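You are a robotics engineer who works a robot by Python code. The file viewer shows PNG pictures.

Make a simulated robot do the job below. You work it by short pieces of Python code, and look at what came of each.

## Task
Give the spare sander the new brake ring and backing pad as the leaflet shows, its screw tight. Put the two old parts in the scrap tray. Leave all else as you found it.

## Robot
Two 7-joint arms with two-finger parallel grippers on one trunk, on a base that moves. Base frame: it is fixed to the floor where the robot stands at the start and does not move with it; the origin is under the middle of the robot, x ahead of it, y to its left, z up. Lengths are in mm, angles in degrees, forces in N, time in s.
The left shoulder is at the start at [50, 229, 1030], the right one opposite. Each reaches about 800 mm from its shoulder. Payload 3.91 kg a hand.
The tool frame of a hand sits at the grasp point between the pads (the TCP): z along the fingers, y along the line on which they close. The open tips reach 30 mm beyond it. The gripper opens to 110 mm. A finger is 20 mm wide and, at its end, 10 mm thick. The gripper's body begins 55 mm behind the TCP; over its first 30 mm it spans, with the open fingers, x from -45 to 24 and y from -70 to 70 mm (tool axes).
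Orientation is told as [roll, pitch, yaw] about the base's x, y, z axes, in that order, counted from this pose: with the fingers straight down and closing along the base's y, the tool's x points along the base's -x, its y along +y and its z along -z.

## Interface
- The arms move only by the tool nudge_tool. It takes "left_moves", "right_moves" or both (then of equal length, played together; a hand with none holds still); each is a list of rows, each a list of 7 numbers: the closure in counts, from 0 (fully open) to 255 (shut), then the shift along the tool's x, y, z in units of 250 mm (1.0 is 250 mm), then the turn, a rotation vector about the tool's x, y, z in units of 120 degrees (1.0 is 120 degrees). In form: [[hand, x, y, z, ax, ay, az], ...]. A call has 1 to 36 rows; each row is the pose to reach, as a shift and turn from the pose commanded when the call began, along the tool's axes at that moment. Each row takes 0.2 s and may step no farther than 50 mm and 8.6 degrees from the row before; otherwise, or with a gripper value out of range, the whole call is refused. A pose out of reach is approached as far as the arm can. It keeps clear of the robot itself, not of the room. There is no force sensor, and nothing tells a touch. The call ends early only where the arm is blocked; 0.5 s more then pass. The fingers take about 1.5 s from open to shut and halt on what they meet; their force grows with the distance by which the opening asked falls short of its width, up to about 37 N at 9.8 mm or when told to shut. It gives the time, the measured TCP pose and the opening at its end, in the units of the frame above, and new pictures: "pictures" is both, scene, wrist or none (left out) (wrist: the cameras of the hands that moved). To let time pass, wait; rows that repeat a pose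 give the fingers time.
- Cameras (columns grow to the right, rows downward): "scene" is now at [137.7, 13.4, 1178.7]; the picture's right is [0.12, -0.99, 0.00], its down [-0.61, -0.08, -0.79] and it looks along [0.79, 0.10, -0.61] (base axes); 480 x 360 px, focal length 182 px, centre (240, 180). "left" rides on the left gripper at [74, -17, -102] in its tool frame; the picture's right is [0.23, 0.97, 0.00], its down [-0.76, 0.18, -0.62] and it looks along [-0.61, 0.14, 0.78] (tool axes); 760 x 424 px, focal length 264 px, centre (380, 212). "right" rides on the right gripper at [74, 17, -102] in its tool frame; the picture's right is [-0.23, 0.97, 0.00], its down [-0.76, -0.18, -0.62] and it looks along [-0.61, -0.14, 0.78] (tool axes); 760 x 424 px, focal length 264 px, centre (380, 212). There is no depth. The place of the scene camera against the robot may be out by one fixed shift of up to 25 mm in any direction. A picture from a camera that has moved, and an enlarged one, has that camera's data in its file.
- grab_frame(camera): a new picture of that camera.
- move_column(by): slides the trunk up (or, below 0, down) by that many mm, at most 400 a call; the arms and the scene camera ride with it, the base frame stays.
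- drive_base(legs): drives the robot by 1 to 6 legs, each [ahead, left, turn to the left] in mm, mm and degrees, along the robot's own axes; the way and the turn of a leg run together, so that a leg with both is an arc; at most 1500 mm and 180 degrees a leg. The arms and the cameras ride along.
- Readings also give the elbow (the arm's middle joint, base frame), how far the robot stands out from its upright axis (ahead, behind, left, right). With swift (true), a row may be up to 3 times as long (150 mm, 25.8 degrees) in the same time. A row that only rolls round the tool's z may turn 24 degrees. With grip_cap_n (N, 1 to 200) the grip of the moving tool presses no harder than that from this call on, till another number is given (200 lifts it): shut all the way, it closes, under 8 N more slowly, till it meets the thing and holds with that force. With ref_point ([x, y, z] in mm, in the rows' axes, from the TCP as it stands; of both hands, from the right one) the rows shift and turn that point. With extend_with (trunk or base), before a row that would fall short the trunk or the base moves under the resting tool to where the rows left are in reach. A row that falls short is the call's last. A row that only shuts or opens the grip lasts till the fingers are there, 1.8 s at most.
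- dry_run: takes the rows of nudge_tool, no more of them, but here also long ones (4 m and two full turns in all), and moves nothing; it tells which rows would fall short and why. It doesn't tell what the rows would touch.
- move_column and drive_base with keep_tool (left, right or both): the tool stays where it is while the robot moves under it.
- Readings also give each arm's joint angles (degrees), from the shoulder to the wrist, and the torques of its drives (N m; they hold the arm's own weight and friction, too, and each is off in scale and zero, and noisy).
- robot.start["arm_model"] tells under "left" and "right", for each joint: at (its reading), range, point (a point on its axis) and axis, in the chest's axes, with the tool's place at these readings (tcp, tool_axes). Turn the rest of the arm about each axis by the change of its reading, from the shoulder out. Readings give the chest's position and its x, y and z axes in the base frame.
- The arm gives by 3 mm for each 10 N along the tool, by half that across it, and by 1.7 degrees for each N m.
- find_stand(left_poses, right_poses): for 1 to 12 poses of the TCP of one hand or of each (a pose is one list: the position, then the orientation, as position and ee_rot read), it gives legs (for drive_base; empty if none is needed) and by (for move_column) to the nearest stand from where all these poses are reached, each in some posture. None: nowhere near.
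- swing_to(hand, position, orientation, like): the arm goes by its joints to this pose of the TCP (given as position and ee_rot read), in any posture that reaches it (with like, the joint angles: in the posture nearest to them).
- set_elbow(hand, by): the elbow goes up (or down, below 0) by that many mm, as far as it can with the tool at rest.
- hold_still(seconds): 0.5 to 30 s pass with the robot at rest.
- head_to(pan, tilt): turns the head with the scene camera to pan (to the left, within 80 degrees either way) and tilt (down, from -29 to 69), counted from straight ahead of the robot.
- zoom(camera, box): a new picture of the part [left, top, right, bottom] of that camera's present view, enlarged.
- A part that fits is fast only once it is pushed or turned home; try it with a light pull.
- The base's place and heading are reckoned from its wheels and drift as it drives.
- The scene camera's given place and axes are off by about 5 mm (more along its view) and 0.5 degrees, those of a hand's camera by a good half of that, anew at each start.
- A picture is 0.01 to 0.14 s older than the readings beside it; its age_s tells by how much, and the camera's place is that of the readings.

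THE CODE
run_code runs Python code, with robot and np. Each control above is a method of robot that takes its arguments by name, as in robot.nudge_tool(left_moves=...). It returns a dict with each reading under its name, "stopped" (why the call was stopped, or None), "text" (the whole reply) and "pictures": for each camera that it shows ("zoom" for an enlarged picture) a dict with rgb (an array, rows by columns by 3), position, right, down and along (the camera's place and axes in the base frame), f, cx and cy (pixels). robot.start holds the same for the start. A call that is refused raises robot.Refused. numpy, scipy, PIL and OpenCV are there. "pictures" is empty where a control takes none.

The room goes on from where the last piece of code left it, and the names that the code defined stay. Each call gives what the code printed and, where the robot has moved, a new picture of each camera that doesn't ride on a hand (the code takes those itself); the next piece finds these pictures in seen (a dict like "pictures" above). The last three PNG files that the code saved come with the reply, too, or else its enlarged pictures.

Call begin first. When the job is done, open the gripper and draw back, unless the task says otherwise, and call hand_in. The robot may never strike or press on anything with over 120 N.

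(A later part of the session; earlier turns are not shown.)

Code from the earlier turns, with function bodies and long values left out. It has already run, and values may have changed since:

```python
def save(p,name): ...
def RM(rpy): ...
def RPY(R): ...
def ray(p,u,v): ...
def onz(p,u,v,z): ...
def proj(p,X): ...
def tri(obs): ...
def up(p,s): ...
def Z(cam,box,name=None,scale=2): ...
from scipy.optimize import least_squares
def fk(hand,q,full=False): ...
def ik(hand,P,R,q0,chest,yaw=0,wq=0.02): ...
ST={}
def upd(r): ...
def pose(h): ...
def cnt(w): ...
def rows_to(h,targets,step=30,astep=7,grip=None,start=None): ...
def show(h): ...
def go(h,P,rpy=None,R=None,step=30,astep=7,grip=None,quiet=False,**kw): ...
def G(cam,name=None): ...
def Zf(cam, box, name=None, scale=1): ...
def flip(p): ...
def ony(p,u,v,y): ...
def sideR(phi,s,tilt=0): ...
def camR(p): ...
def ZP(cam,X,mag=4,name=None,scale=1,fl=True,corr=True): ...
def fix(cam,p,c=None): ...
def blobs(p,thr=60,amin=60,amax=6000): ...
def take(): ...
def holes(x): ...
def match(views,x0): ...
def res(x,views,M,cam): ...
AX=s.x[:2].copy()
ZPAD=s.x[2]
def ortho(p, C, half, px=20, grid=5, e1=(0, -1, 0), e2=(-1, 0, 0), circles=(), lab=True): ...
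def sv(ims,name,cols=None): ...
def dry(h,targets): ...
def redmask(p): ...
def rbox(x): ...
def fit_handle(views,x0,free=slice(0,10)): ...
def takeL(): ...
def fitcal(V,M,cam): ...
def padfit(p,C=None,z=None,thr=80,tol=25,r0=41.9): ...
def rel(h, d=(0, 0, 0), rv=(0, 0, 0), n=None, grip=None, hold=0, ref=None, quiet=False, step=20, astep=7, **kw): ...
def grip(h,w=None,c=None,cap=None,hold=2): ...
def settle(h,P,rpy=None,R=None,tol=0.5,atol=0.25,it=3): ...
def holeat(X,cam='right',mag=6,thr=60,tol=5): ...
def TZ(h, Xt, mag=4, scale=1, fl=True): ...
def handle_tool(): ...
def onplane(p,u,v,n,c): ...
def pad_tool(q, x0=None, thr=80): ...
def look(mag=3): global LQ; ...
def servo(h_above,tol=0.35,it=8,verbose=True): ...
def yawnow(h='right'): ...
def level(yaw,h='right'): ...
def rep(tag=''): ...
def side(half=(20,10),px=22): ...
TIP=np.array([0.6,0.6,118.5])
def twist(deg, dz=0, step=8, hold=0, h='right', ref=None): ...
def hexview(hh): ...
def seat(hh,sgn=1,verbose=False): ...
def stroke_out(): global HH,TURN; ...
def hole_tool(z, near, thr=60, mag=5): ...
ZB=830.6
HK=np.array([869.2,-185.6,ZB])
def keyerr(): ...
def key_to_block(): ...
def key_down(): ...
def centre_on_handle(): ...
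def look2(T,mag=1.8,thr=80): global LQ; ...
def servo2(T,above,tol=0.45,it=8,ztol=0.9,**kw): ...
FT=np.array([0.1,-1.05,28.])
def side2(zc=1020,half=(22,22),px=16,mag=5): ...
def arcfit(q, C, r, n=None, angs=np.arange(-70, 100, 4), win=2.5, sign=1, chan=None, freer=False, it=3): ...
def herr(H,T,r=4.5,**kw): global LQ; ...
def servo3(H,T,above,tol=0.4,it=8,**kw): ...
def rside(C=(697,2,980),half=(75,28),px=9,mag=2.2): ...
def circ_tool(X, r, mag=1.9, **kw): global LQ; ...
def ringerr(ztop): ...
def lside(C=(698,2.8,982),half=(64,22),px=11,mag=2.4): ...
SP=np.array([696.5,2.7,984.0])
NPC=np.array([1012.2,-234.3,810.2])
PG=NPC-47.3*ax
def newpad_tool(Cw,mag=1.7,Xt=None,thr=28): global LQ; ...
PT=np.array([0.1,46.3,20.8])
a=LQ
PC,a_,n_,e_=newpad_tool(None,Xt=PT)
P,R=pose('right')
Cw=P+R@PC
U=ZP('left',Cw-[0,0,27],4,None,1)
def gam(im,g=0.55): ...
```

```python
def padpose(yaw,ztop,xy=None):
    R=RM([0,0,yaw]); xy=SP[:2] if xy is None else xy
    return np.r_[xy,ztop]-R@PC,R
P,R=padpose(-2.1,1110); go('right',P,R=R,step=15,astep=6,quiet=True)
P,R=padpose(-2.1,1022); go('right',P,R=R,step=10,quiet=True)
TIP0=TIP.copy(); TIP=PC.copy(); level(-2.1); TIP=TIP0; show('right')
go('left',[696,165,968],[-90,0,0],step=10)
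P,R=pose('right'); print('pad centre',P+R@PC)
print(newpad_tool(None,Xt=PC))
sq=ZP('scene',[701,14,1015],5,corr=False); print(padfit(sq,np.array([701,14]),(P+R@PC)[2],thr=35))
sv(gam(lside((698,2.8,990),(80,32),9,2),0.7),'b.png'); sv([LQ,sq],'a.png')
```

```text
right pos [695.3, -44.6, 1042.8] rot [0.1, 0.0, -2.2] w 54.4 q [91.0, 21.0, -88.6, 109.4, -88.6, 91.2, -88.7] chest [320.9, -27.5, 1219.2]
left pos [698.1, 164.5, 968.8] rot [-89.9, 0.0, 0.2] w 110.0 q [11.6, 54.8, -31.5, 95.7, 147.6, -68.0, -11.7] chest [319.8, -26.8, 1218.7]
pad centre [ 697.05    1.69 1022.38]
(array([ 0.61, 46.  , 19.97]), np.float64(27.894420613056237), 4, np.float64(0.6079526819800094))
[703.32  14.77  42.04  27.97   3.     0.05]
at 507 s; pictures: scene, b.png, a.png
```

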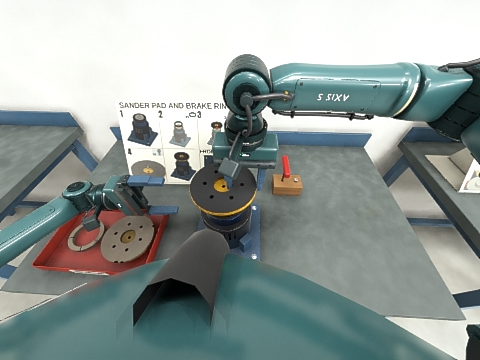

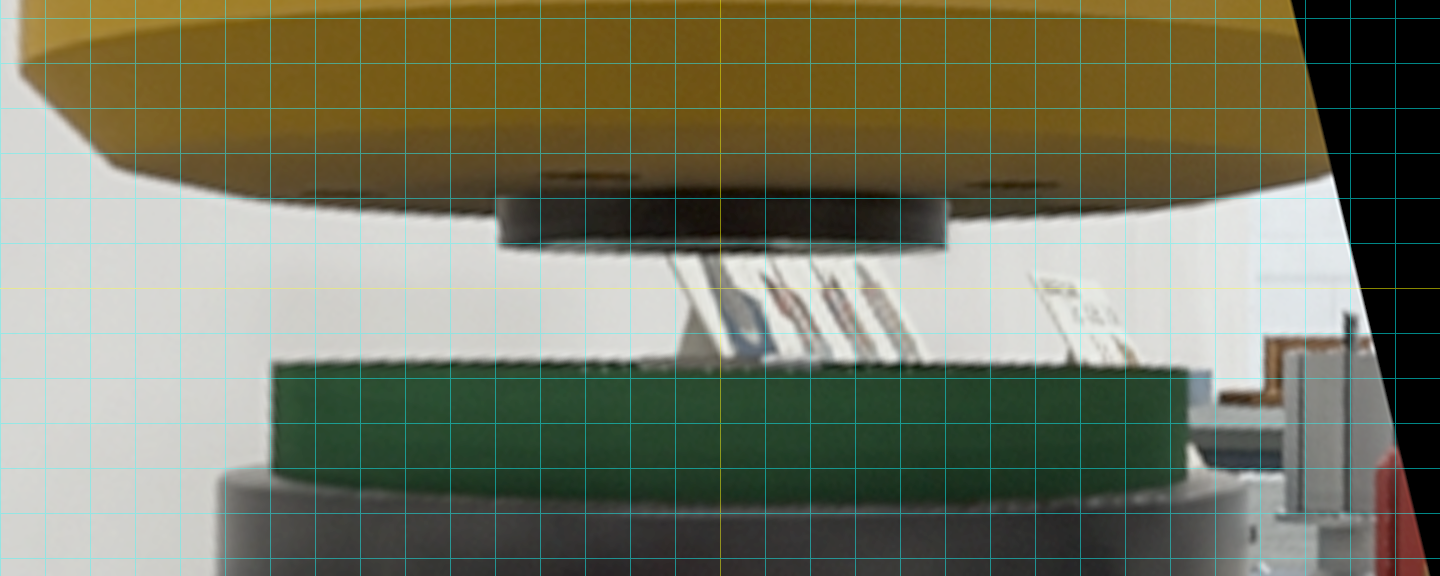

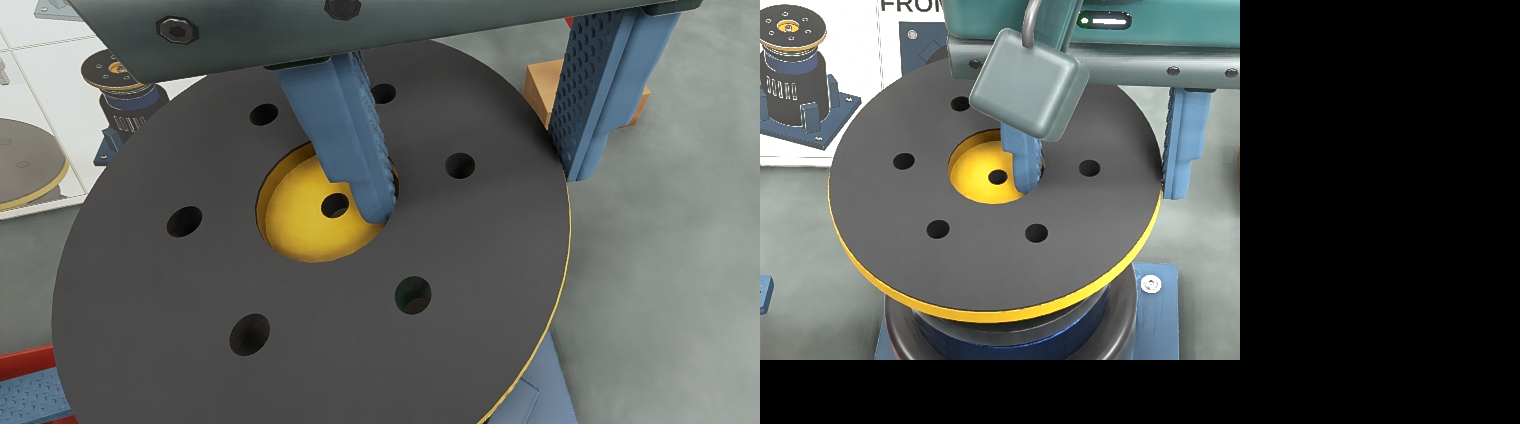

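```python
rel('right',[-1.0,-0.3,-9.5],step=3,hold=1)
P,R=pose('right'); print('pad centre',P+R@PC)
sq=ZP('scene',[701,14,1015],5,corr=False); print(padfit(sq,np.array([701,14]),(P+R@PC)[2]+1,thr=42))
sv(gam(lside((698,2.8,985),(64,22),11,2.3),0.7),'b.png')
```

```text
right pos [694.8, -43.7, 1034.3] rot [0.1, 0.0, -2.2] w 54.4 q [90.3, 20.8, -89.2, 109.6, -89.5, 90.6, -88.3] chest [319.8, -26.9, 1218.6]
pad centre [ 696.55    2.49 1013.88]
[700.28  15.66  42.05  27.97   5.     0.23]
at 508 s; pictures: scene, b.png
```

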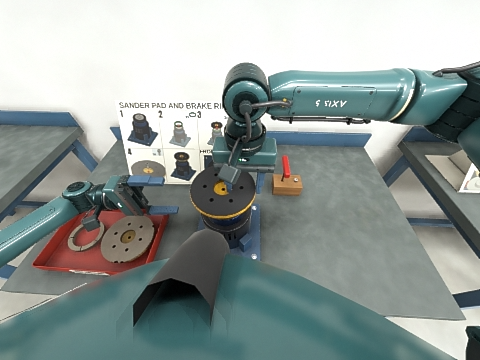

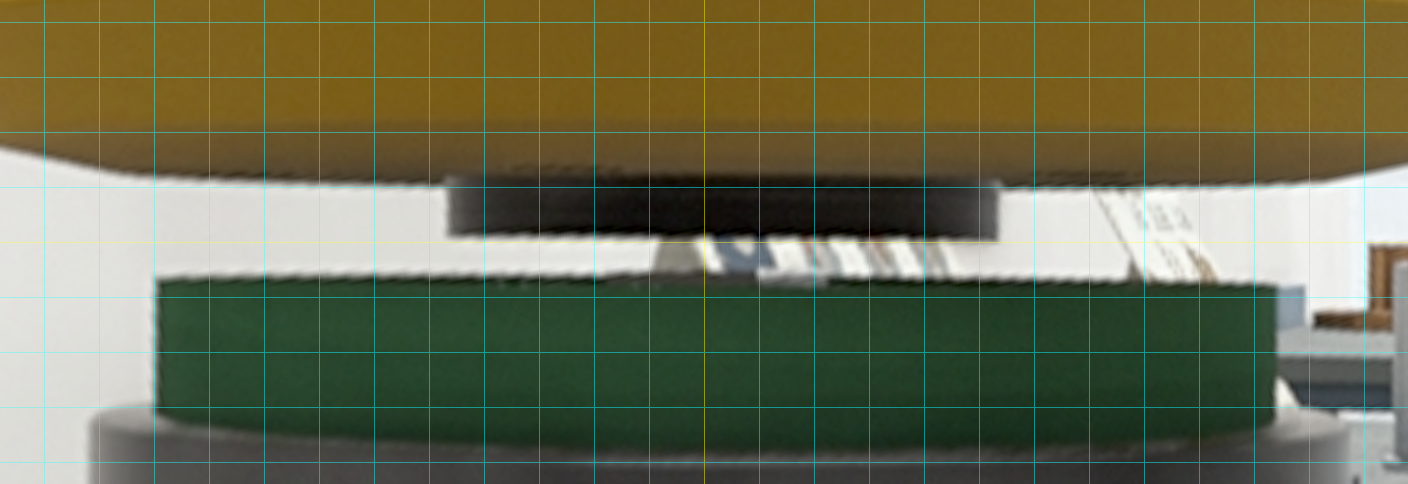

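```python
rel('right',[0.6,-0.8,-2.0],quiet=True,hold=1)
def padstate():
    P,R=pose('right'); sq=ZP('scene',[701,14,1010],5,corr=False); print((P+R@PC),ST['right_ee_rot'],ST['right_joint torques'],padfit(sq,np.array([701,14]),(P+R@PC)[2]+0.5,thr=42)[[0,1,3]])
padstate()
for i in range(4):
    rel('right',[0,0,-2.0],quiet=True,hold=1); padstate()
sv(gam(lside((698,2.8,985),(80,26),9,2.0),0.7),'b.png')
```

```text
[ 696.45    1.09 1012.28] [0.1, 0.0, -2.2] [12.8, -0.21, 5.83, 0.0, -0.17, -0.24, -0.04] [701.87  14.31  27.91]
[ 697.05    0.59 1008.78] [0.1, 0.0, -2.2] [12.72, -0.11, 5.91, -0.44, -0.12, -0.21, -0.06] [701.78  14.33  27.93]
[ 696.25    0.69 1006.98] [0.1, 0.0, -2.2] [12.72, -0.02, 5.76, -0.1, -0.17, -0.24, -0.05] [701.53  14.14  27.93]
[ 696.45    0.49 1006.38] [0.1, 0.0, -2.2] [13.13, -0.15, 5.75, -0.07, -0.19, -0.25, -0.03] [700.72  13.9   27.88]
[ 696.6     0.42 1006.16] [0.2, -0.2, -2.3] [11.73, -0.18, 4.93, 0.16, -0.07, -0.17, -0.01] [700.91  13.89  27.81]
at 511 s; pictures: scene, b.png
```

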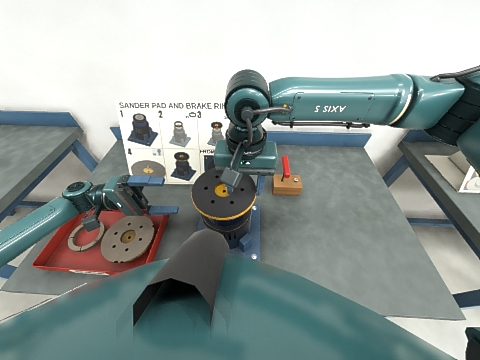

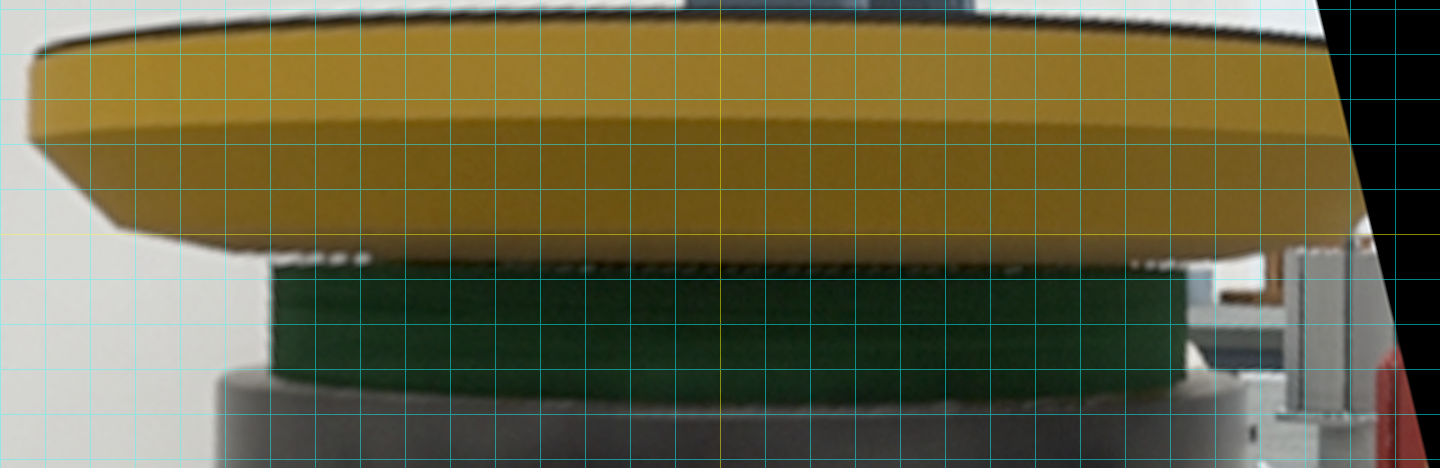

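```python
rel('right',[0,0,0.8],quiet=True,hold=1); grip('right',w=72); rel('right',[0,0,25],step=5,quiet=True)
go('right',[697,2,1085],[0,0,-30],step=15,quiet=True); go('right',[697,2,1075],[0,0,-71],grip=0)
def pad_world(thr=28,mag=2.4):
    global LQ
    P,R=pose('right'); C0=R.T@(np.r_[AX,ZPAD]-P); LQ=TZ('right',C0,mag); C,a,n,e=pad_tool(LQ,C0,thr=thr); return P+R@C,a,n,e
print(pad_world())
sq=ZP('scene',[701,14,1005],5,corr=False); print(padfit(sq,np.array([701,14]),ZPAD,thr=42))
go('left',[696,150,968],[-90,0,0],step=10)
sv(gam(lside((698,2.8,985),(85,30),8,1.9),0.7),'b.png'); sv([LQ,TZ('right',[0,0,75],6)],'a.png')
```

```text
right pos [695.0, -44.4, 1024.3] rot [0.1, 0.0, -2.1] w 72.6 q [89.4, 21.0, -90.0, 109.6, -90.6, 89.8, -88.5] chest [319.7, -26.8, 1218.6]
right pos [698.0, 3.5, 1076.5] rot [-0.2, -0.1, -71.1] w 109.6 q [96.0, 11.7, -88.1, 101.1, -83.5, 92.1, -18.7] chest [320.9, -27.1, 1221.2]
(array([ 696.64,    2.9 , 1006.22]), np.float64(28.098696716601065), 5, np.float64(1.8594329695152396))
[701.88  14.78  42.22  28.     4.     0.22]
left pos [694.8, 149.9, 967.5] rot [-89.9, 0.2, -0.4] w 110.0 q [11.9, 53.3, -32.5, 96.5, 146.0, -66.7, -11.2] chest [320.8, -27.1, 1221.3]
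at 518 s; pictures: scene, b.png, a.png
```

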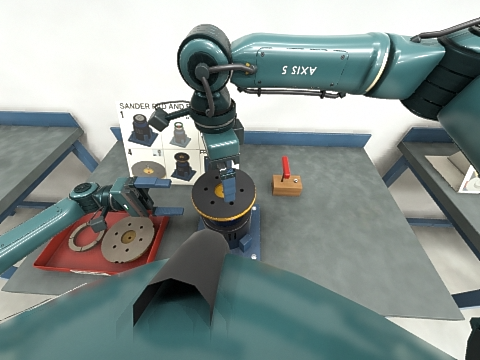

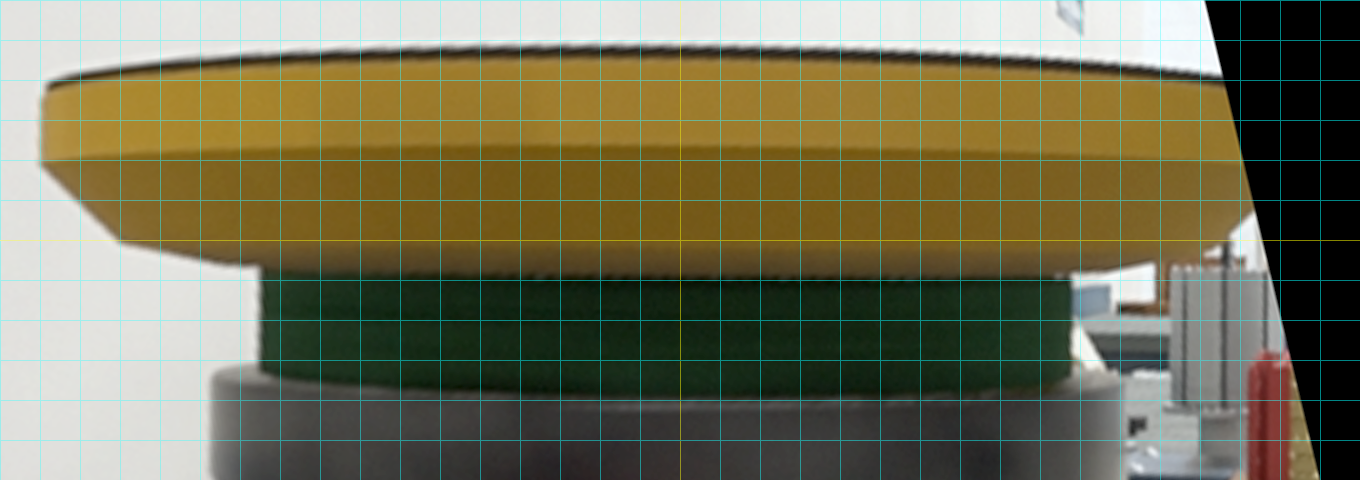

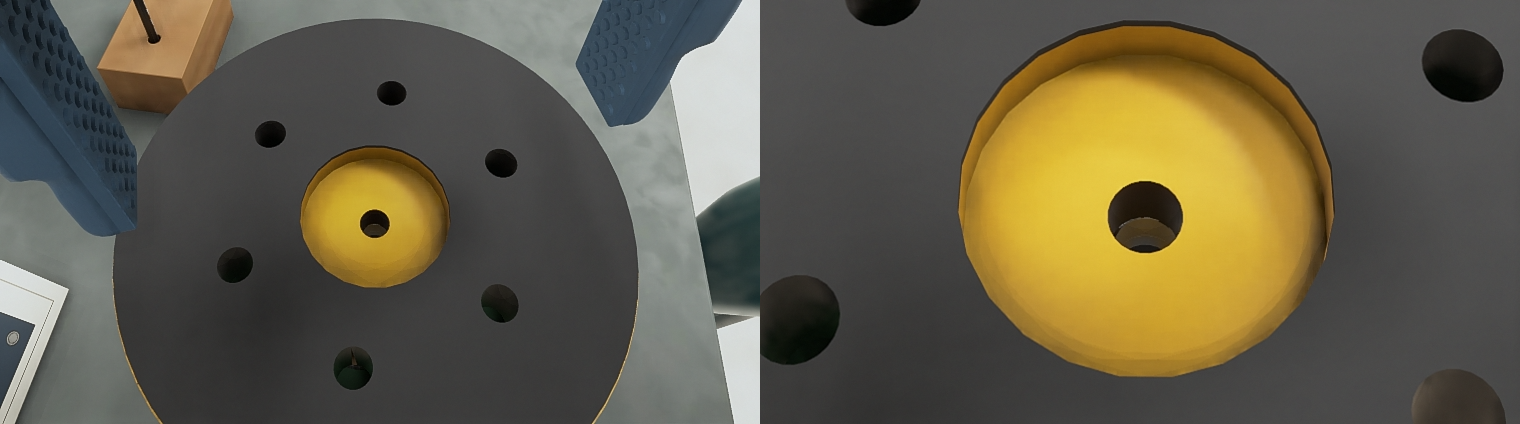

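```python
PADANG=28.0
def pad_tool2(q,C0=None,ang=None):
    P,R=pose('right'); n=R.T@np.array([0,0,1.]); ang=PADANG if ang is None else ang
    C=R.T@(np.r_[AX+[0.7,0.5],ZPAD]-P) if C0 is None else np.array(C0,float)
    H_,W_=np.asarray(q['rgb']).shape[:2]
    for win in (3.8,1.5):
        obs=[];ks=[]
        for k in range(6):
            t=np.radians(ang+60*k); X=C+41.9*R.T@np.array([np.cos(t),np.sin(t),0]); u,v=proj(q,X)
            if not(12<u<W_-12 and 12<v<H_-12): continue
            try: c,r_,f=arcfit(q,X,4.75,n,angs=np.arange(-180,180,8),win=win,sign=1,it=2)
            except Exception: continue
            if f>0.72: obs.append(proj(q,c)); ks.append(k)
        obs=np.array(obs); ks=np.array(ks)
        def f(y):
            t=np.radians(y[3]+60*ks); X=y[:3]+(41.9*np.c_[np.cos(t),np.sin(t),0*t])@R
            return (proj(q,X)-obs).ravel()
        s=least_squares(f,[*C,ang],loss='soft_l1',f_scale=0.5); C=s.x[:3]; ang=s.x[3]
    return C,ang,len(ks),np.abs(s.fun).max()
P,R=pose('right'); q=TZ('right',R.T@(np.r_[AX,ZPAD]-P),2.4); C,a_,n_,e_=pad_tool2(q); print(P+R@C,a_,n_,e_)
go('right',[867,-235.5,1090],[0,0,-170],grip=cnt(22),quiet=True)
go('right',[867,-235.5,1000],[0,0,-272],quiet=True)
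go('right',[867.5,-235,880],[0,0,-272],step=15,quiet=True); TIP=FT.copy(); level(-272); TIP=TIP0; show('right')
P,R=pose('right'); X=R.T@(np.array([867.5,-235,ZB+8])-P); q=TZ('right',X,6); print(X)
sv(ortho(q,X*[0,0,1]+[0.1,-1.05,0],(20,14),24,2,e1=(0,-1,0),e2=(1,0,0),circles=(6.5,3.6)),'a.png')
```

```text
[ 696.86    2.26 1005.75] 28.120584179624874 6 0.46261084917415474
right pos [865.7, -237.2, 881.3] rot [0.0, -0.3, 87.7] w 22.1 q [79.9, 33.8, -101.6, 72.9, -93.1, 70.8, 133.3] chest [320.6, -26.9, 1220.6]
[-2.05 -1.71 42.71]
at 527 s; pictures: scene, a.png
```

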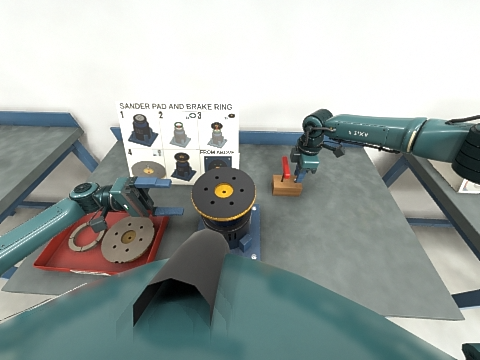

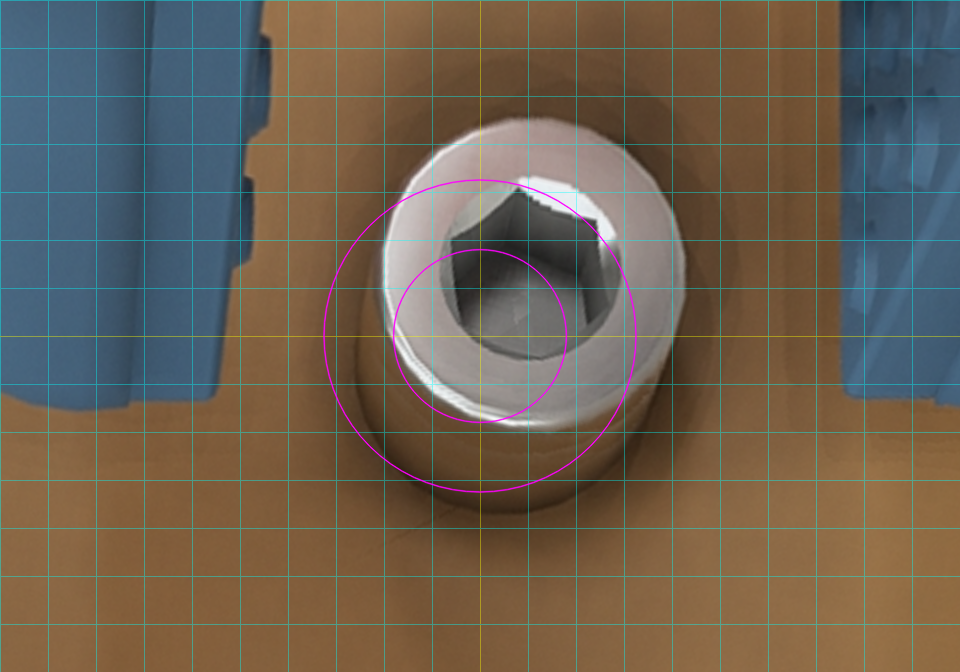

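```python
SH=np.array([867.7,-234.8,ZB+8]); HT=np.array([0.1,-1.05,21.8]); kw2=dict(r=6.3,angs=np.arange(60,300,5),win=2.5,sign=-1,chan=(0,0,1))
servo3(SH,HT,10,tol=0.7,it=4,**kw2); servo3(SH,HT,3,tol=0.7,it=4,**kw2); servo3(SH,HT,0.3,tol=0.6,it=4,**kw2)
a=ortho(TZ('right',HT,6),HT,(16,12),20,2,e1=(0,-1,0),e2=(1,0,0),circles=(6.5,3.6)); show('right')
sv(a,'a.png')
```

```text
err [  2.35   2.77 -20.9 ] 1.0
 err [ -0.96   0.1  -10.2 ] 0.91
 err [ -0.97   1.52 -11.9 ] 0.91
 err [-0.73 -0.84 -9.4 ] 0.93
 err [ 0.52  0.25 -9.8 ] 1.0
 err [ 0.52 -0.43 -4.1 ] 0.94
 err [ 0.53 -0.42 -4.1 ] 0.94
 err [-0.39 -1.84 -1.  ] 0.93
 err [ 0.55  0.12 -0.3 ] 1.0
right pos [867.4, -233.7, 860.7] rot [0.0, -0.3, 87.7] w 22.1 q [77.7, 32.2, -101.8, 70.0, -93.7, 69.0, 132.5] chest [320.5, -27.0, 1220.6]
at 532 s; pictures: scene, a.png
```

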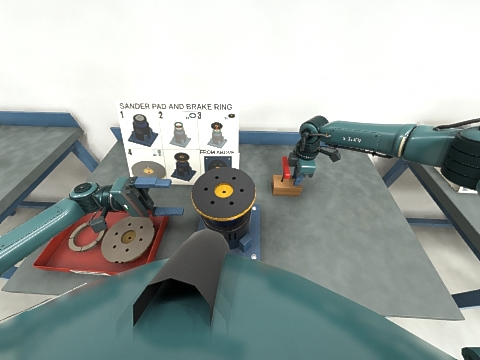

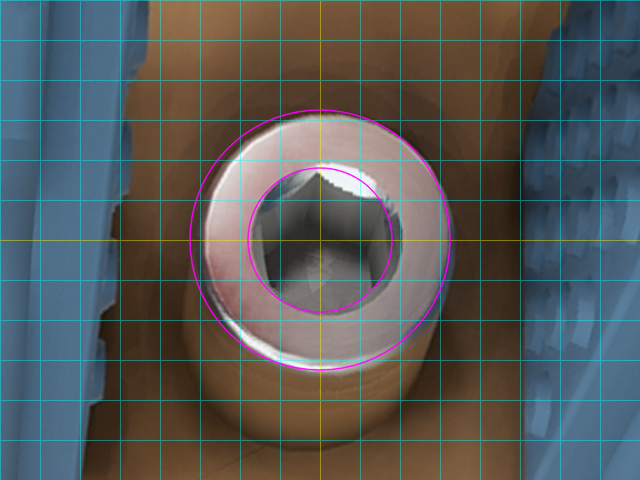

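```python
grip('right',c=255,cap=20,hold=4)
rel('right',[0,0,12],step=2,quiet=True); rel('right',[0,0,18],step=4,quiet=True)
q=TZ('right',[0,0,38],6)
rel('right',[0,-5,120],step=25,quiet=True)
go('right',[850,-220,1090],[0,0,-180],quiet=True); go('right',[760,-100,1090],[0,0,-70],quiet=True); go('right',[696.7,2.5,1090],[0,0,19],quiet=True)
go('left',[696,135,993],[-90,0,0],step=10,grip=cnt(45),quiet=True)
go('right',[696.7,2.5,1062],[0,0,19],step=8,quiet=True); TIP=FT.copy(); level(19); TIP=TIP0; show('right')
sv([side2(),q,TZ('right',[0,0,38],6)],'a.png',2)
```

```text
right pos [868.4, -233.5, 862.5] rot [-0.1, -0.3, 87.7] w 11.9 q [77.8, 32.3, -101.8, 70.2, -93.8, 69.0, 132.6] chest [320.3, -26.9, 1220.6]
right pos [697.8, 4.1, 1061.6] rot [-0.1, -0.3, 18.9] w 11.9 q [91.6, 11.9, -86.2, 102.0, -87.9, 93.6, -108.1] chest [320.6, -26.2, 1220.8]
at 550 s; pictures: scene, a.png
```

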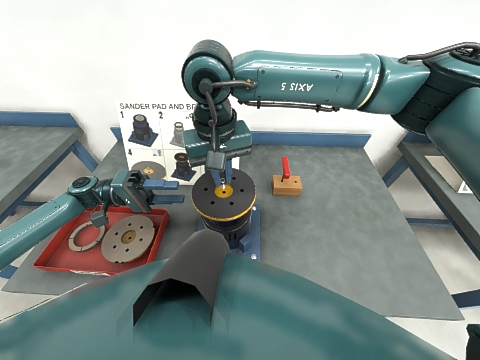

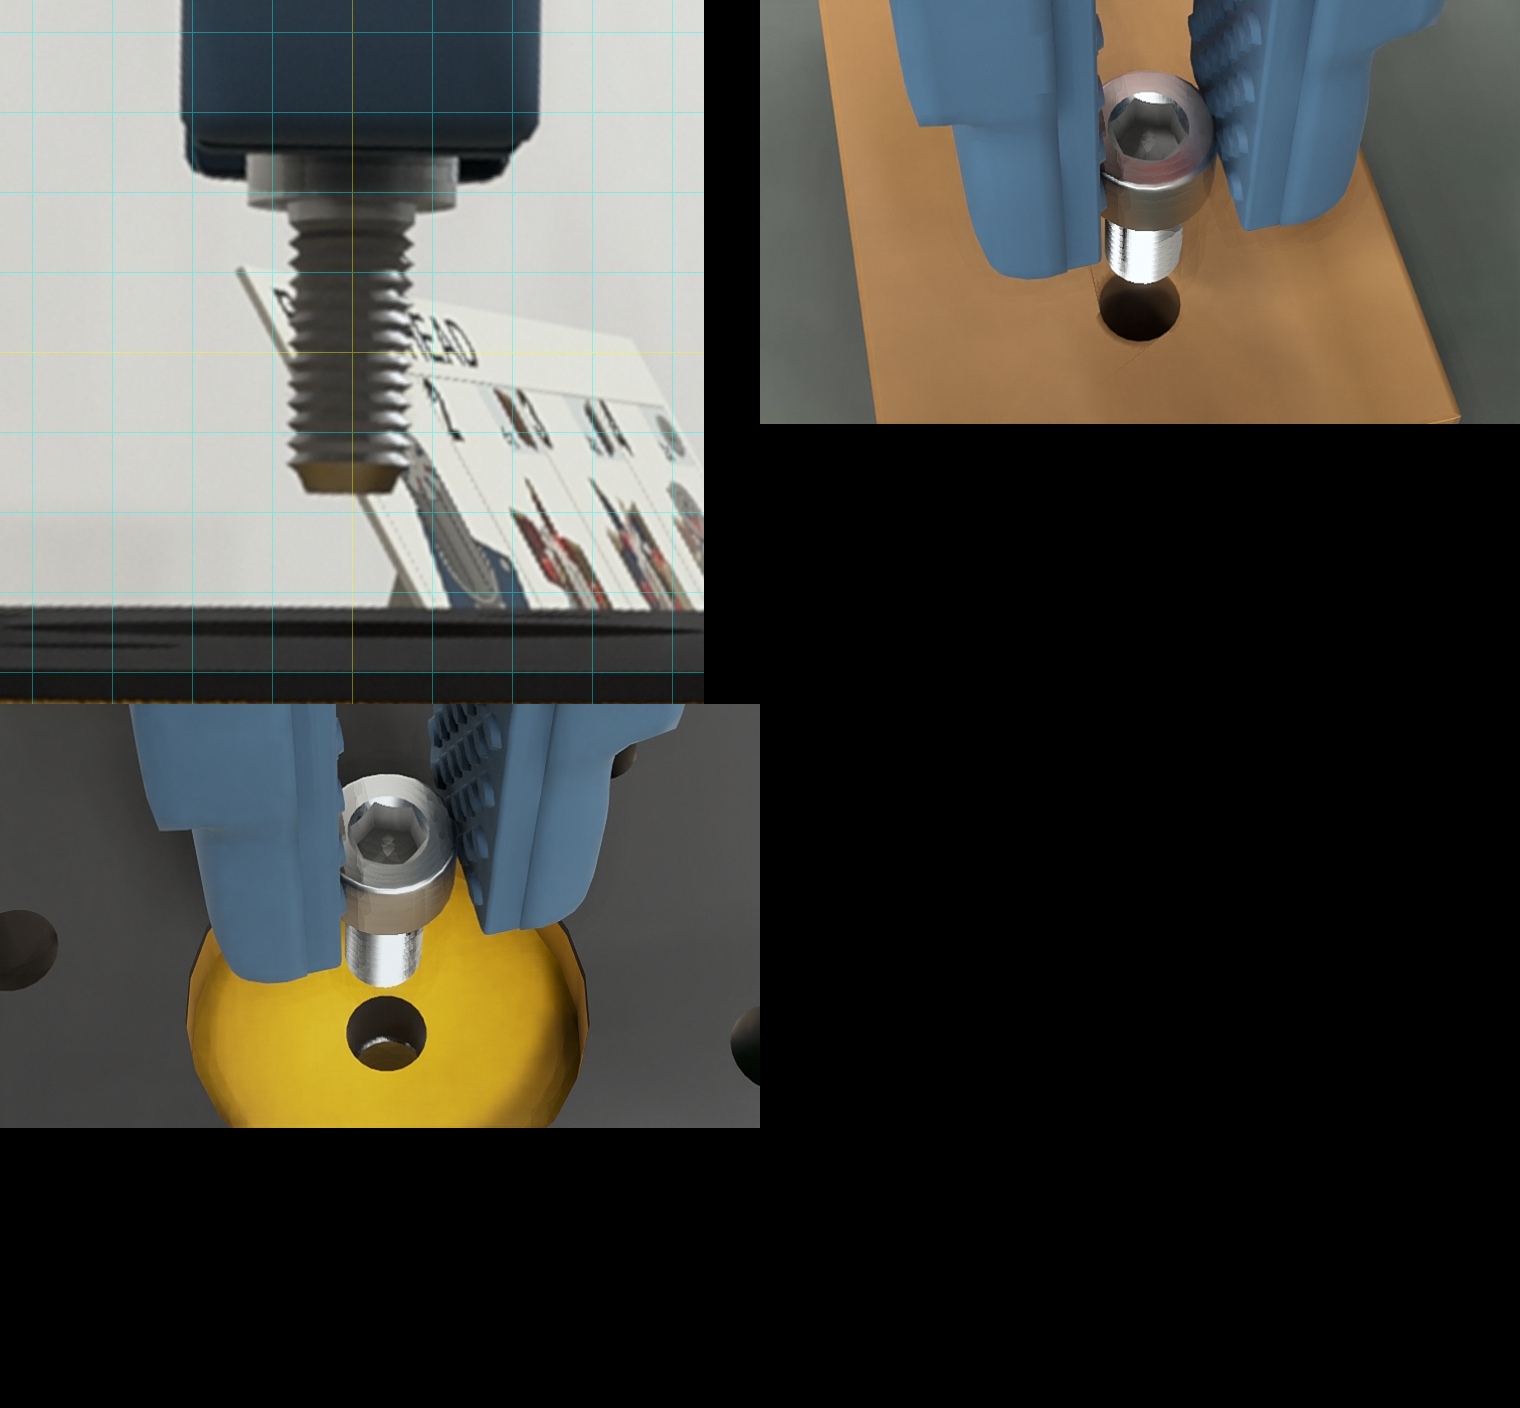

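```python
STIP=np.array([0.1,-0.9,48.3])
def look2(T,mag=1.8):
    global LQ,PADANG
    P,R=pose('right'); C0=R.T@(np.r_[AX,ZPAD]-P)
    LQ=TZ('right',C0+[15,0,0],mag); C,a,n,e=pad_tool2(LQ)
    if n>=3 and e<2: PADANG=a
    return R@(C-np.array(T,float)),a,n,e
twist(36,ref=STIP); TIP=STIP.copy(); level(55); TIP=TIP0
servo2(STIP,0,tol=0.6,it=5); w=servo2(STIP,-6.5,tol=0.5,it=6)
ims=[TZ('right',[0,0,38],6)]
for st in (2.5,2.5,3,3):
    rel('right',[*(w[:2]*0.4),-st],quiet=True,hold=1,step=2); w,a_,n_,e_=look2(STIP); print(w,a_,n_,ST['right_ee_rot'],ST['right_joint torques']); ims.append(TZ('right',[0,0,38],6))
sv([ims[0],ims[2],ims[3],ims[4]],'a.png',2)
```

```text
err [ 0.2  -0.19 -8.46] padang 28.1 5 0.45
 err [-0.58  1.18 -0.93] padang 28.1 5 0.44
 err [-0.47 -0.31 -0.75] padang 28.2 5 0.37
 err [-0.46 -0.29 -0.76] padang 28.2 5 0.37
 err [-0.51 -0.36  5.49] padang 28.1 5 0.38
 err [ 0.36 -0.37  6.72] padang 28.2 5 0.39
 err [ 0.44 -0.34  6.61] padang 28.1 5 0.51
 err [0.21 0.61 5.72] padang 28.1 5 0.45
 err [0.29 0.7  5.56] padang 28.2 5 0.39
[-0.49 -0.36  8.94] 28.132994175937544 5 [0.1, -0.3, 54.9] [13.51, -0.49, 5.93, -0.29, -0.04, 0.04, -0.02]
[ 0.38 -0.43 11.3 ] 28.16044910011695 5 [0.0, -0.3, 54.9] [12.73, -0.05, 5.47, 0.07, -0.16, -0.13, 0.03]
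[-0.56  0.65 14.91] 28.1234334742808 5 [0.1, -0.3, 54.9] [12.97, -0.43, 5.63, -0.12, -0.16, -0.07, -0.01]
[-0.57 -0.58 18.6 ] 28.085731124032904 5 [0.1, -0.3, 54.9] [12.73, -1.0, 5.37, -0.22, -0.18, -0.12, 0.02]
at 559 s; pictures: scene, a.png
```

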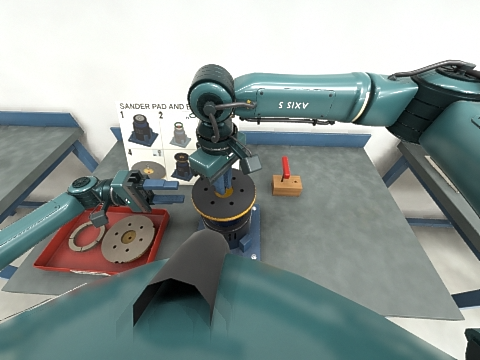

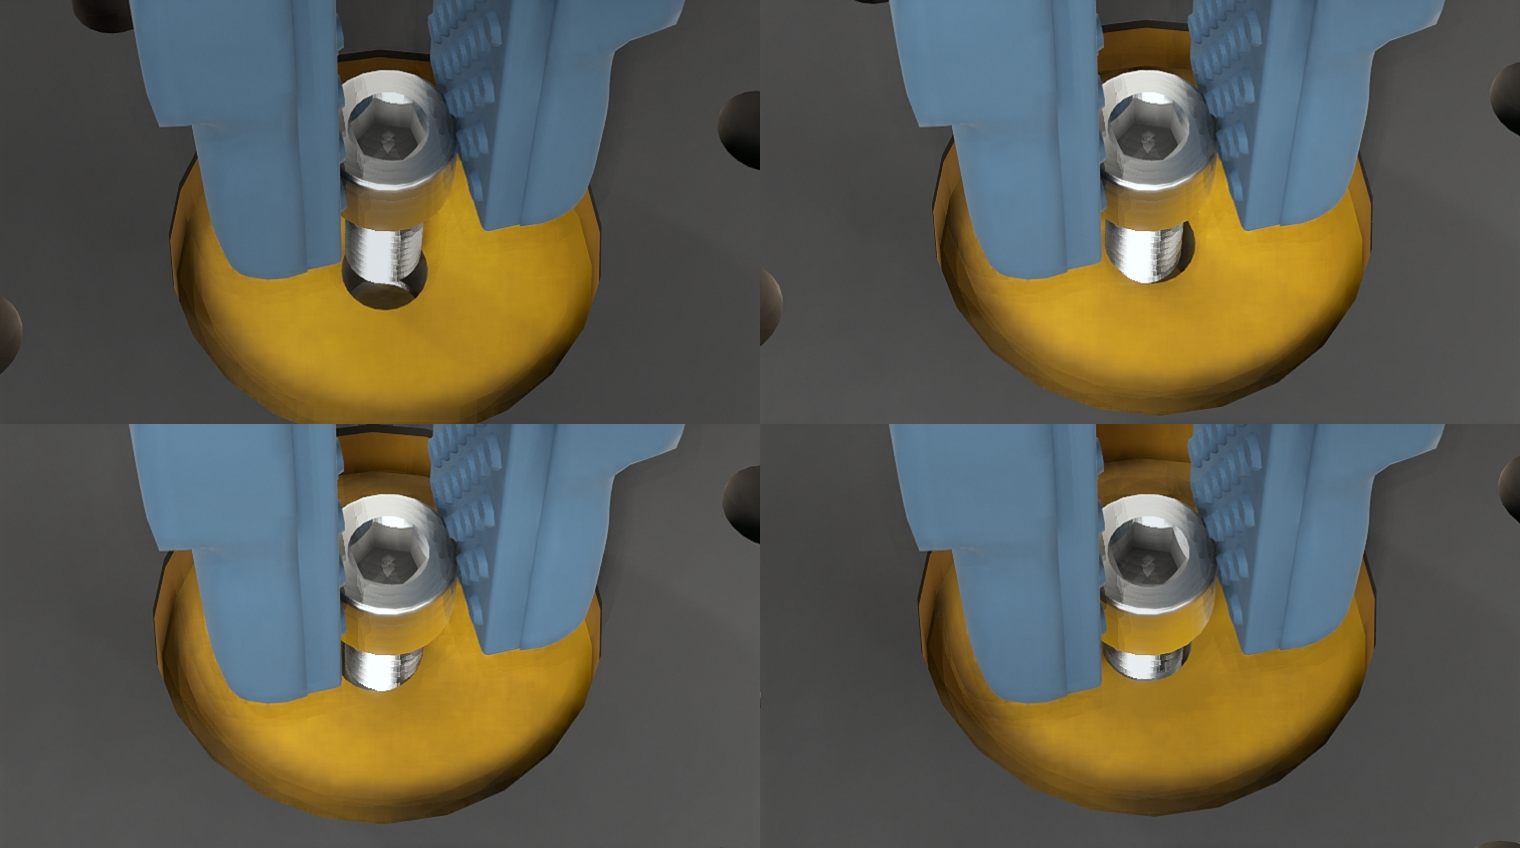

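```python
zc=w[2]
for i in range(5):
    rel('right',[*(w[:2]*0.5),-1.3],quiet=True,hold=1); zc+=1.3; w,a_,n_,e_=look2(STIP); print(round(zc,1),w,round(a_,1),n_,ST['right_ee_rot'],ST['right_joint torques'])
    if zc-w[2]>1.7: break
sv([TZ('right',[0,0,30],6),side((26,12),14)],'a.png')
```

```text
19.9 [ 0.29 -0.59 19.74] 28.1 5 [0.0, -0.3, 54.9] [12.73, -0.57, 5.46, 0.23, -0.16, -0.17, -0.01]
21.2 [ 0.24 -0.17 20.9 ] 28.3 5 [0.1, -0.1, 55.1] [13.43, -1.15, 5.68, -0.22, 0.02, -0.08, -0.09]
22.5 [-0.02  0.14 21.89] 28.1 5 [0.0, 0.0, 54.9] [13.21, -1.48, 5.51, 0.18, 0.03, -0.24, 0.0]
23.8 [ 0.02  0.08 21.47] 28.1 5 [0.0, 0.0, 55.0] [11.63, -0.91, 4.17, 0.26, -0.16, -0.28, 0.03]
at 561 s; pictures: scene, a.png
```

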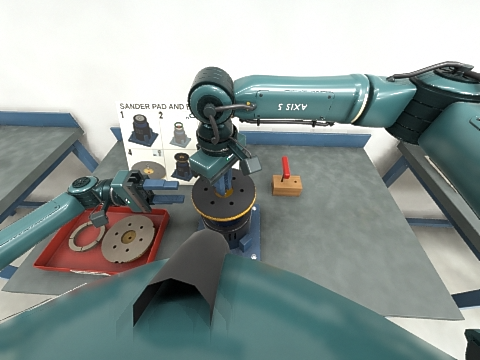

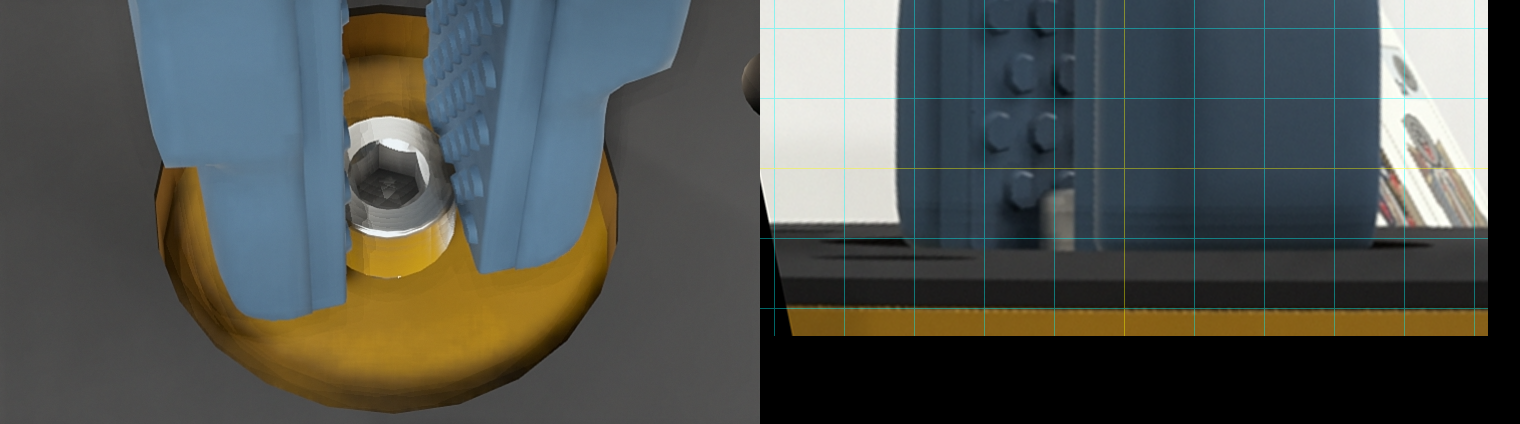

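```python
ims=[]
for i in range(7):
    twist(-40,-0.14,ref=STIP); w,a_,n_,e_=look2(STIP); print(round(yawnow(),1),w,round(a_,1),n_,ST['right_ee_rot'][:2],ST['right_joint torques'],ST['right_gripper_width'])
    if i in(2,6): ims+=[TZ('right',[0,0,30],6),side((26,12),14)]
    if abs(a_-28.1)>12: break
sv(ims,'a.png',2)
```

```text
15.1 [-0.04  0.24 21.59] 28.1 4 [0.0, 0.0] [11.41, -0.6, 4.36, -0.76, -0.47, -0.26, 0.02] 11.1
-25.1 [-0.13  0.53 21.8 ] 27.9 6 [-0.1, 0.1] [11.36, -0.59, 4.38, -0.6, -0.49, -0.3, 0.01] 11.1
-65.1 [-0.06  0.77 21.91] 28.0 5 [0.1, -0.1] [12.04, -0.3, 4.0, -0.43, -0.51, -0.37, 0.0] 11.1
-104.9 [ 0.18  0.72 21.91] 28.0 4 [0.0, 0.0] [11.99, -0.14, 3.57, -0.66, -0.31, 0.26, 0.04] 11.1
-145.0 [ 0.47  0.49 22.12] 28.0 6 [-0.4, 0.2] [11.22, 0.37, 3.87, 0.17, -0.15, 0.19, 0.02] 11.1
-185.0 [ 0.49  0.15 22.22] 28.1 5 [-0.4, 0.1] [11.65, 0.28, 4.26, 0.21, -0.11, 0.28, 0.03] 11.1
-225.2 [ 0.5   0.06 22.21] 27.9 4 [-0.2, -0.2] [11.88, 1.04, 4.23, 0.31, -0.02, 0.94, 0.02] 11.1
at 571 s; pictures: scene, a.png
```

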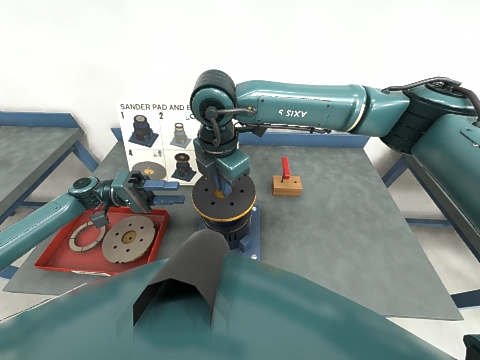

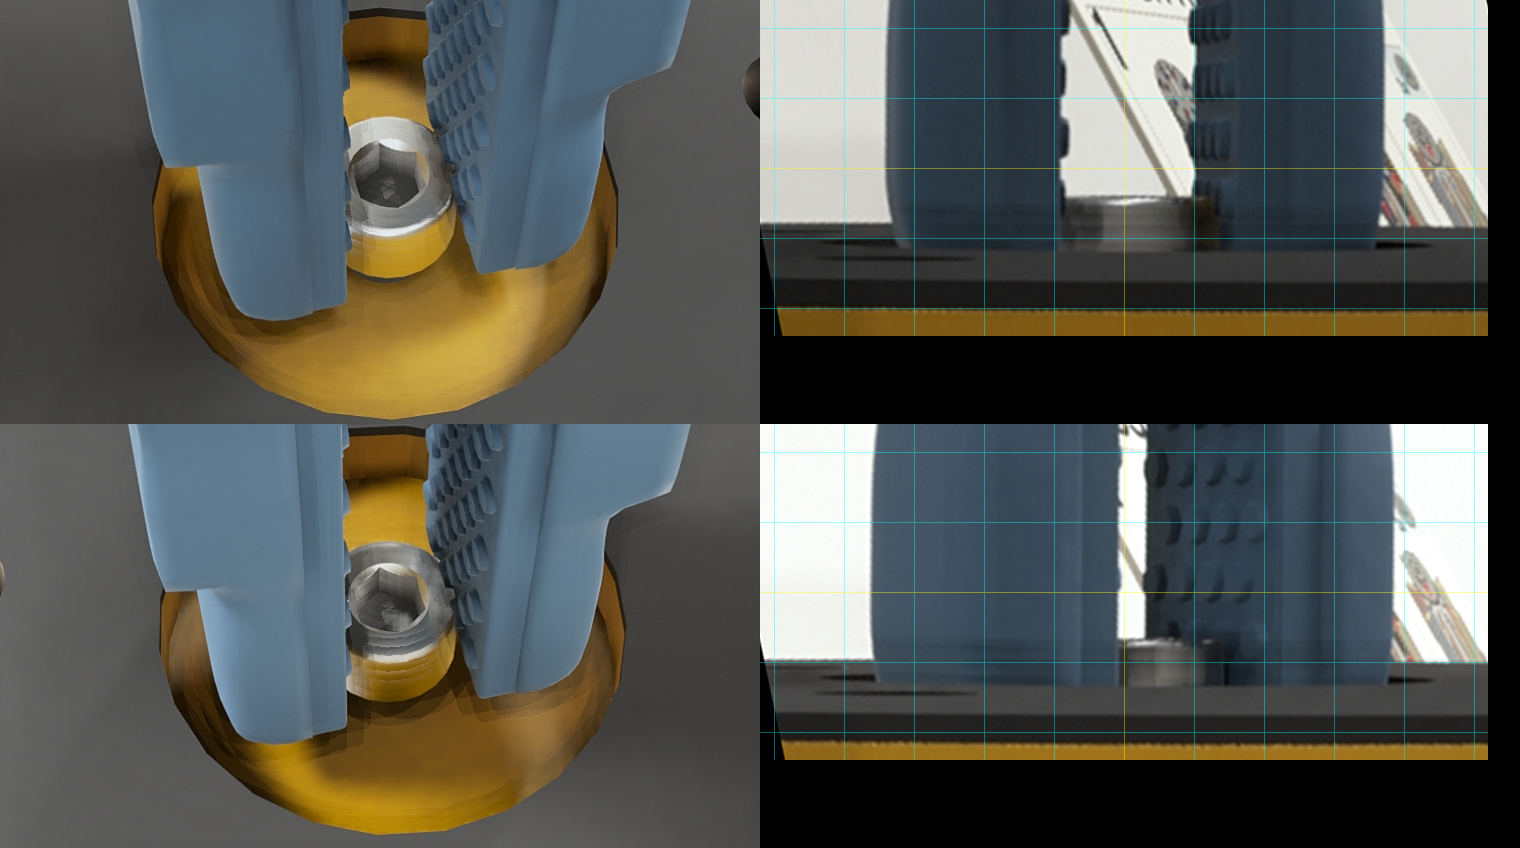

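```python
rel('right',[0,0,1.5],quiet=True,hold=1)
grip('right',w=15.2); rel('right',[0,0,12],step=3,quiet=True); print(look2(FT))
a=side((26,12),14)
rel('right',[0,0,35],step=10,quiet=True)
go('right',[697,2,1080],[0,0,-150],grip=0,quiet=True); go('right',[697,2,1075],[0,0,-90],quiet=True,grip_cap_n=200)
w,a_,n_,e_=look2([0,0,70],2.4); C=np.array([0,0,70])+pose('right')[1].T@w; R=pose('right')[1]
b=ortho(TZ('right',C,6),C-[0,0,2.8],10,25,1,e1=R.T@[0,-1,0],e2=R.T@[-1,0,0],circles=(6.5,3.6))
go('right',[869.5,-186,1075],[0,0,-92],quiet=True); go('right',[869.5,-186,965],[0,0,-92],step=20,quiet=True); TIP=np.zeros(3); level(-92); TIP=TIP0
rel('right',[0,0,-35],step=12)
sv([a,b,TZ('right',[0,0,40],2)],'a.png',2)
```

```text
right pos [697.3, 2.0, 1032.2] rot [0.1, 0.3, 134.8] w 14.8 q [85.0, 12.0, -85.4, 102.3, -94.2, 94.7, 135.9] chest [320.4, -27.2, 1223.8]
(array([ 0.39,  2.27, -9.19]), np.float64(28.14646736486658), 4, np.float64(0.2594073478250891))
right pos [869.6, -188.3, 928.9] rot [0.1, -0.2, -91.9] w 109.8 q [75.8, 29.3, -86.1, 74.0, -101.2, 83.7, -42.5] chest [320.5, -27.3, 1223.7]
at 585 s; pictures: scene, a.png
```

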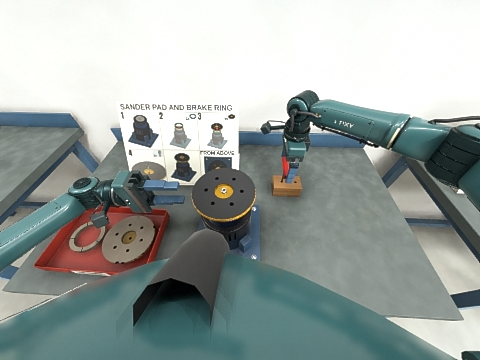

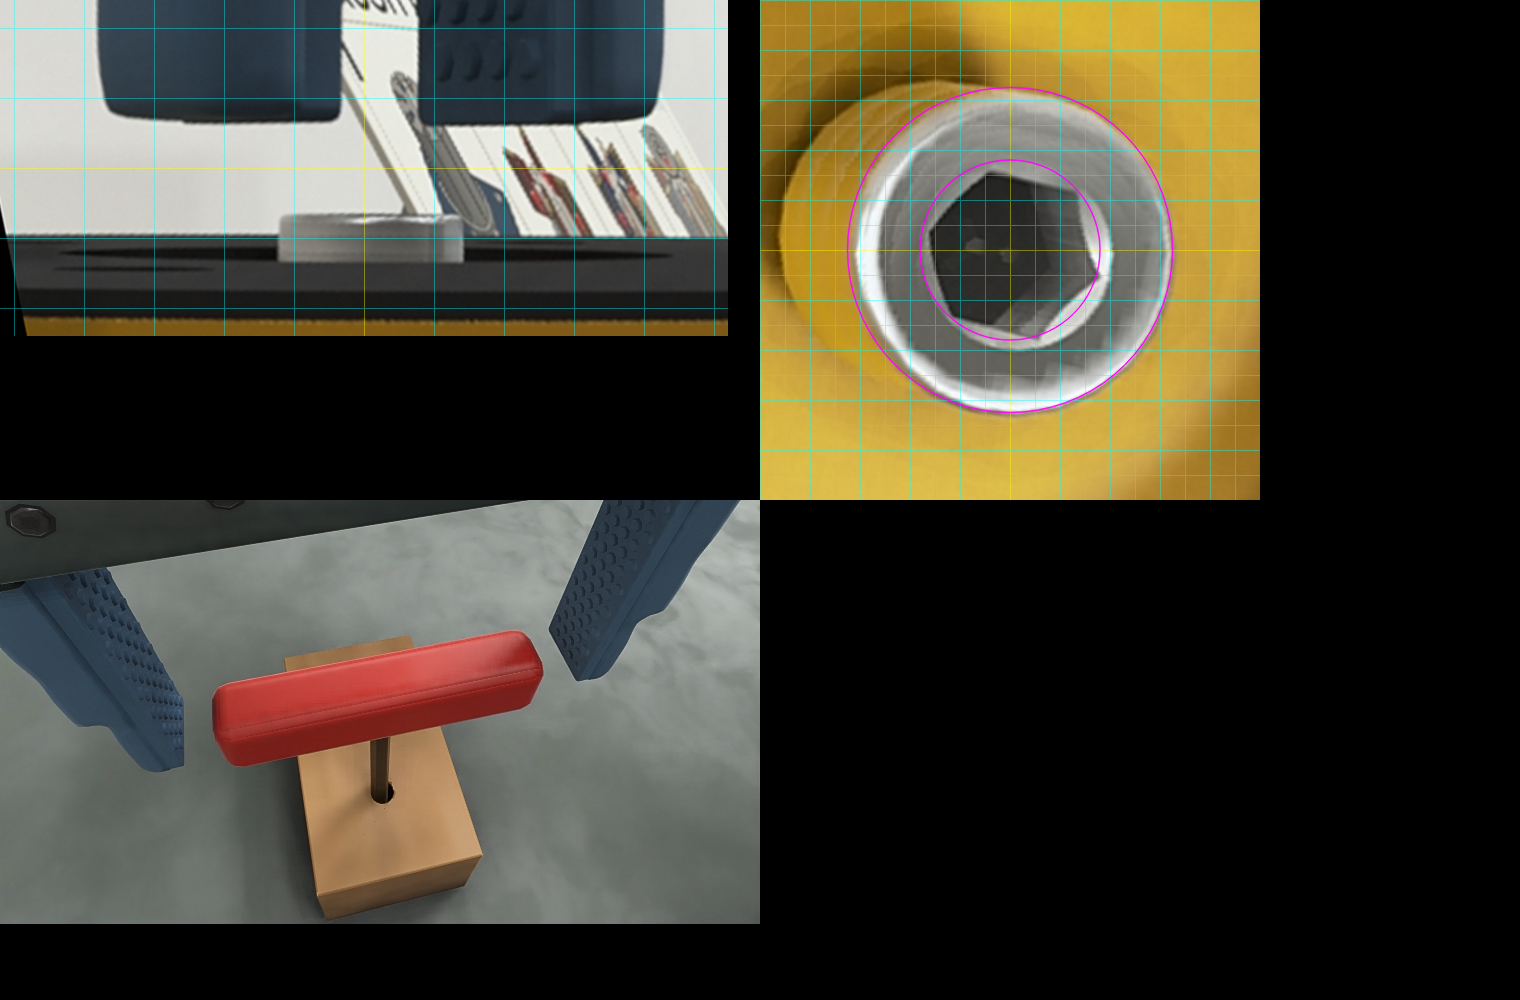

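```python
rel('right',[0.5,1.5,-22],step=8,quiet=True); centre_on_handle(); show('right')
P,R=pose('right'); X=R.T@(HK-P); q=TZ('right',X,6); print(X)
C,r_,f=arcfit(q,X,4.5,R.T@[0,0,1.],angs=np.arange(-130,60,4)); print(C,r_,f)
sv(ortho(q,X*[0,0,1],(12,12),30,1,e1=(0,-1,0),e2=(1,0,0),circles=(4.5,3.46)),'a.png')
```

```text
[ 0.74 -1.24  6.7   0.    0.    0.3 ] 0.29
[-0.63 -1.42  4.69  0.    0.    0.44] 0.25
[ 0.96 -0.35  4.5   0.    0.    0.27] 0.23
[-0.31 -0.3   4.56  0.    0.    0.28] 0.29
right pos [868.8, -186.1, 908.0] rot [0.1, -0.2, -91.8] w 109.8 q [73.8, 28.2, -86.9, 72.1, -102.4, 81.3, -43.0] chest [320.4, -27.2, 1223.8]
[ 0.78  0.25 77.4 ]
[ 0.66 -0.89 77.4 ] 4.5 0.9166666666666666
at 587 s; pictures: scene, a.png
```

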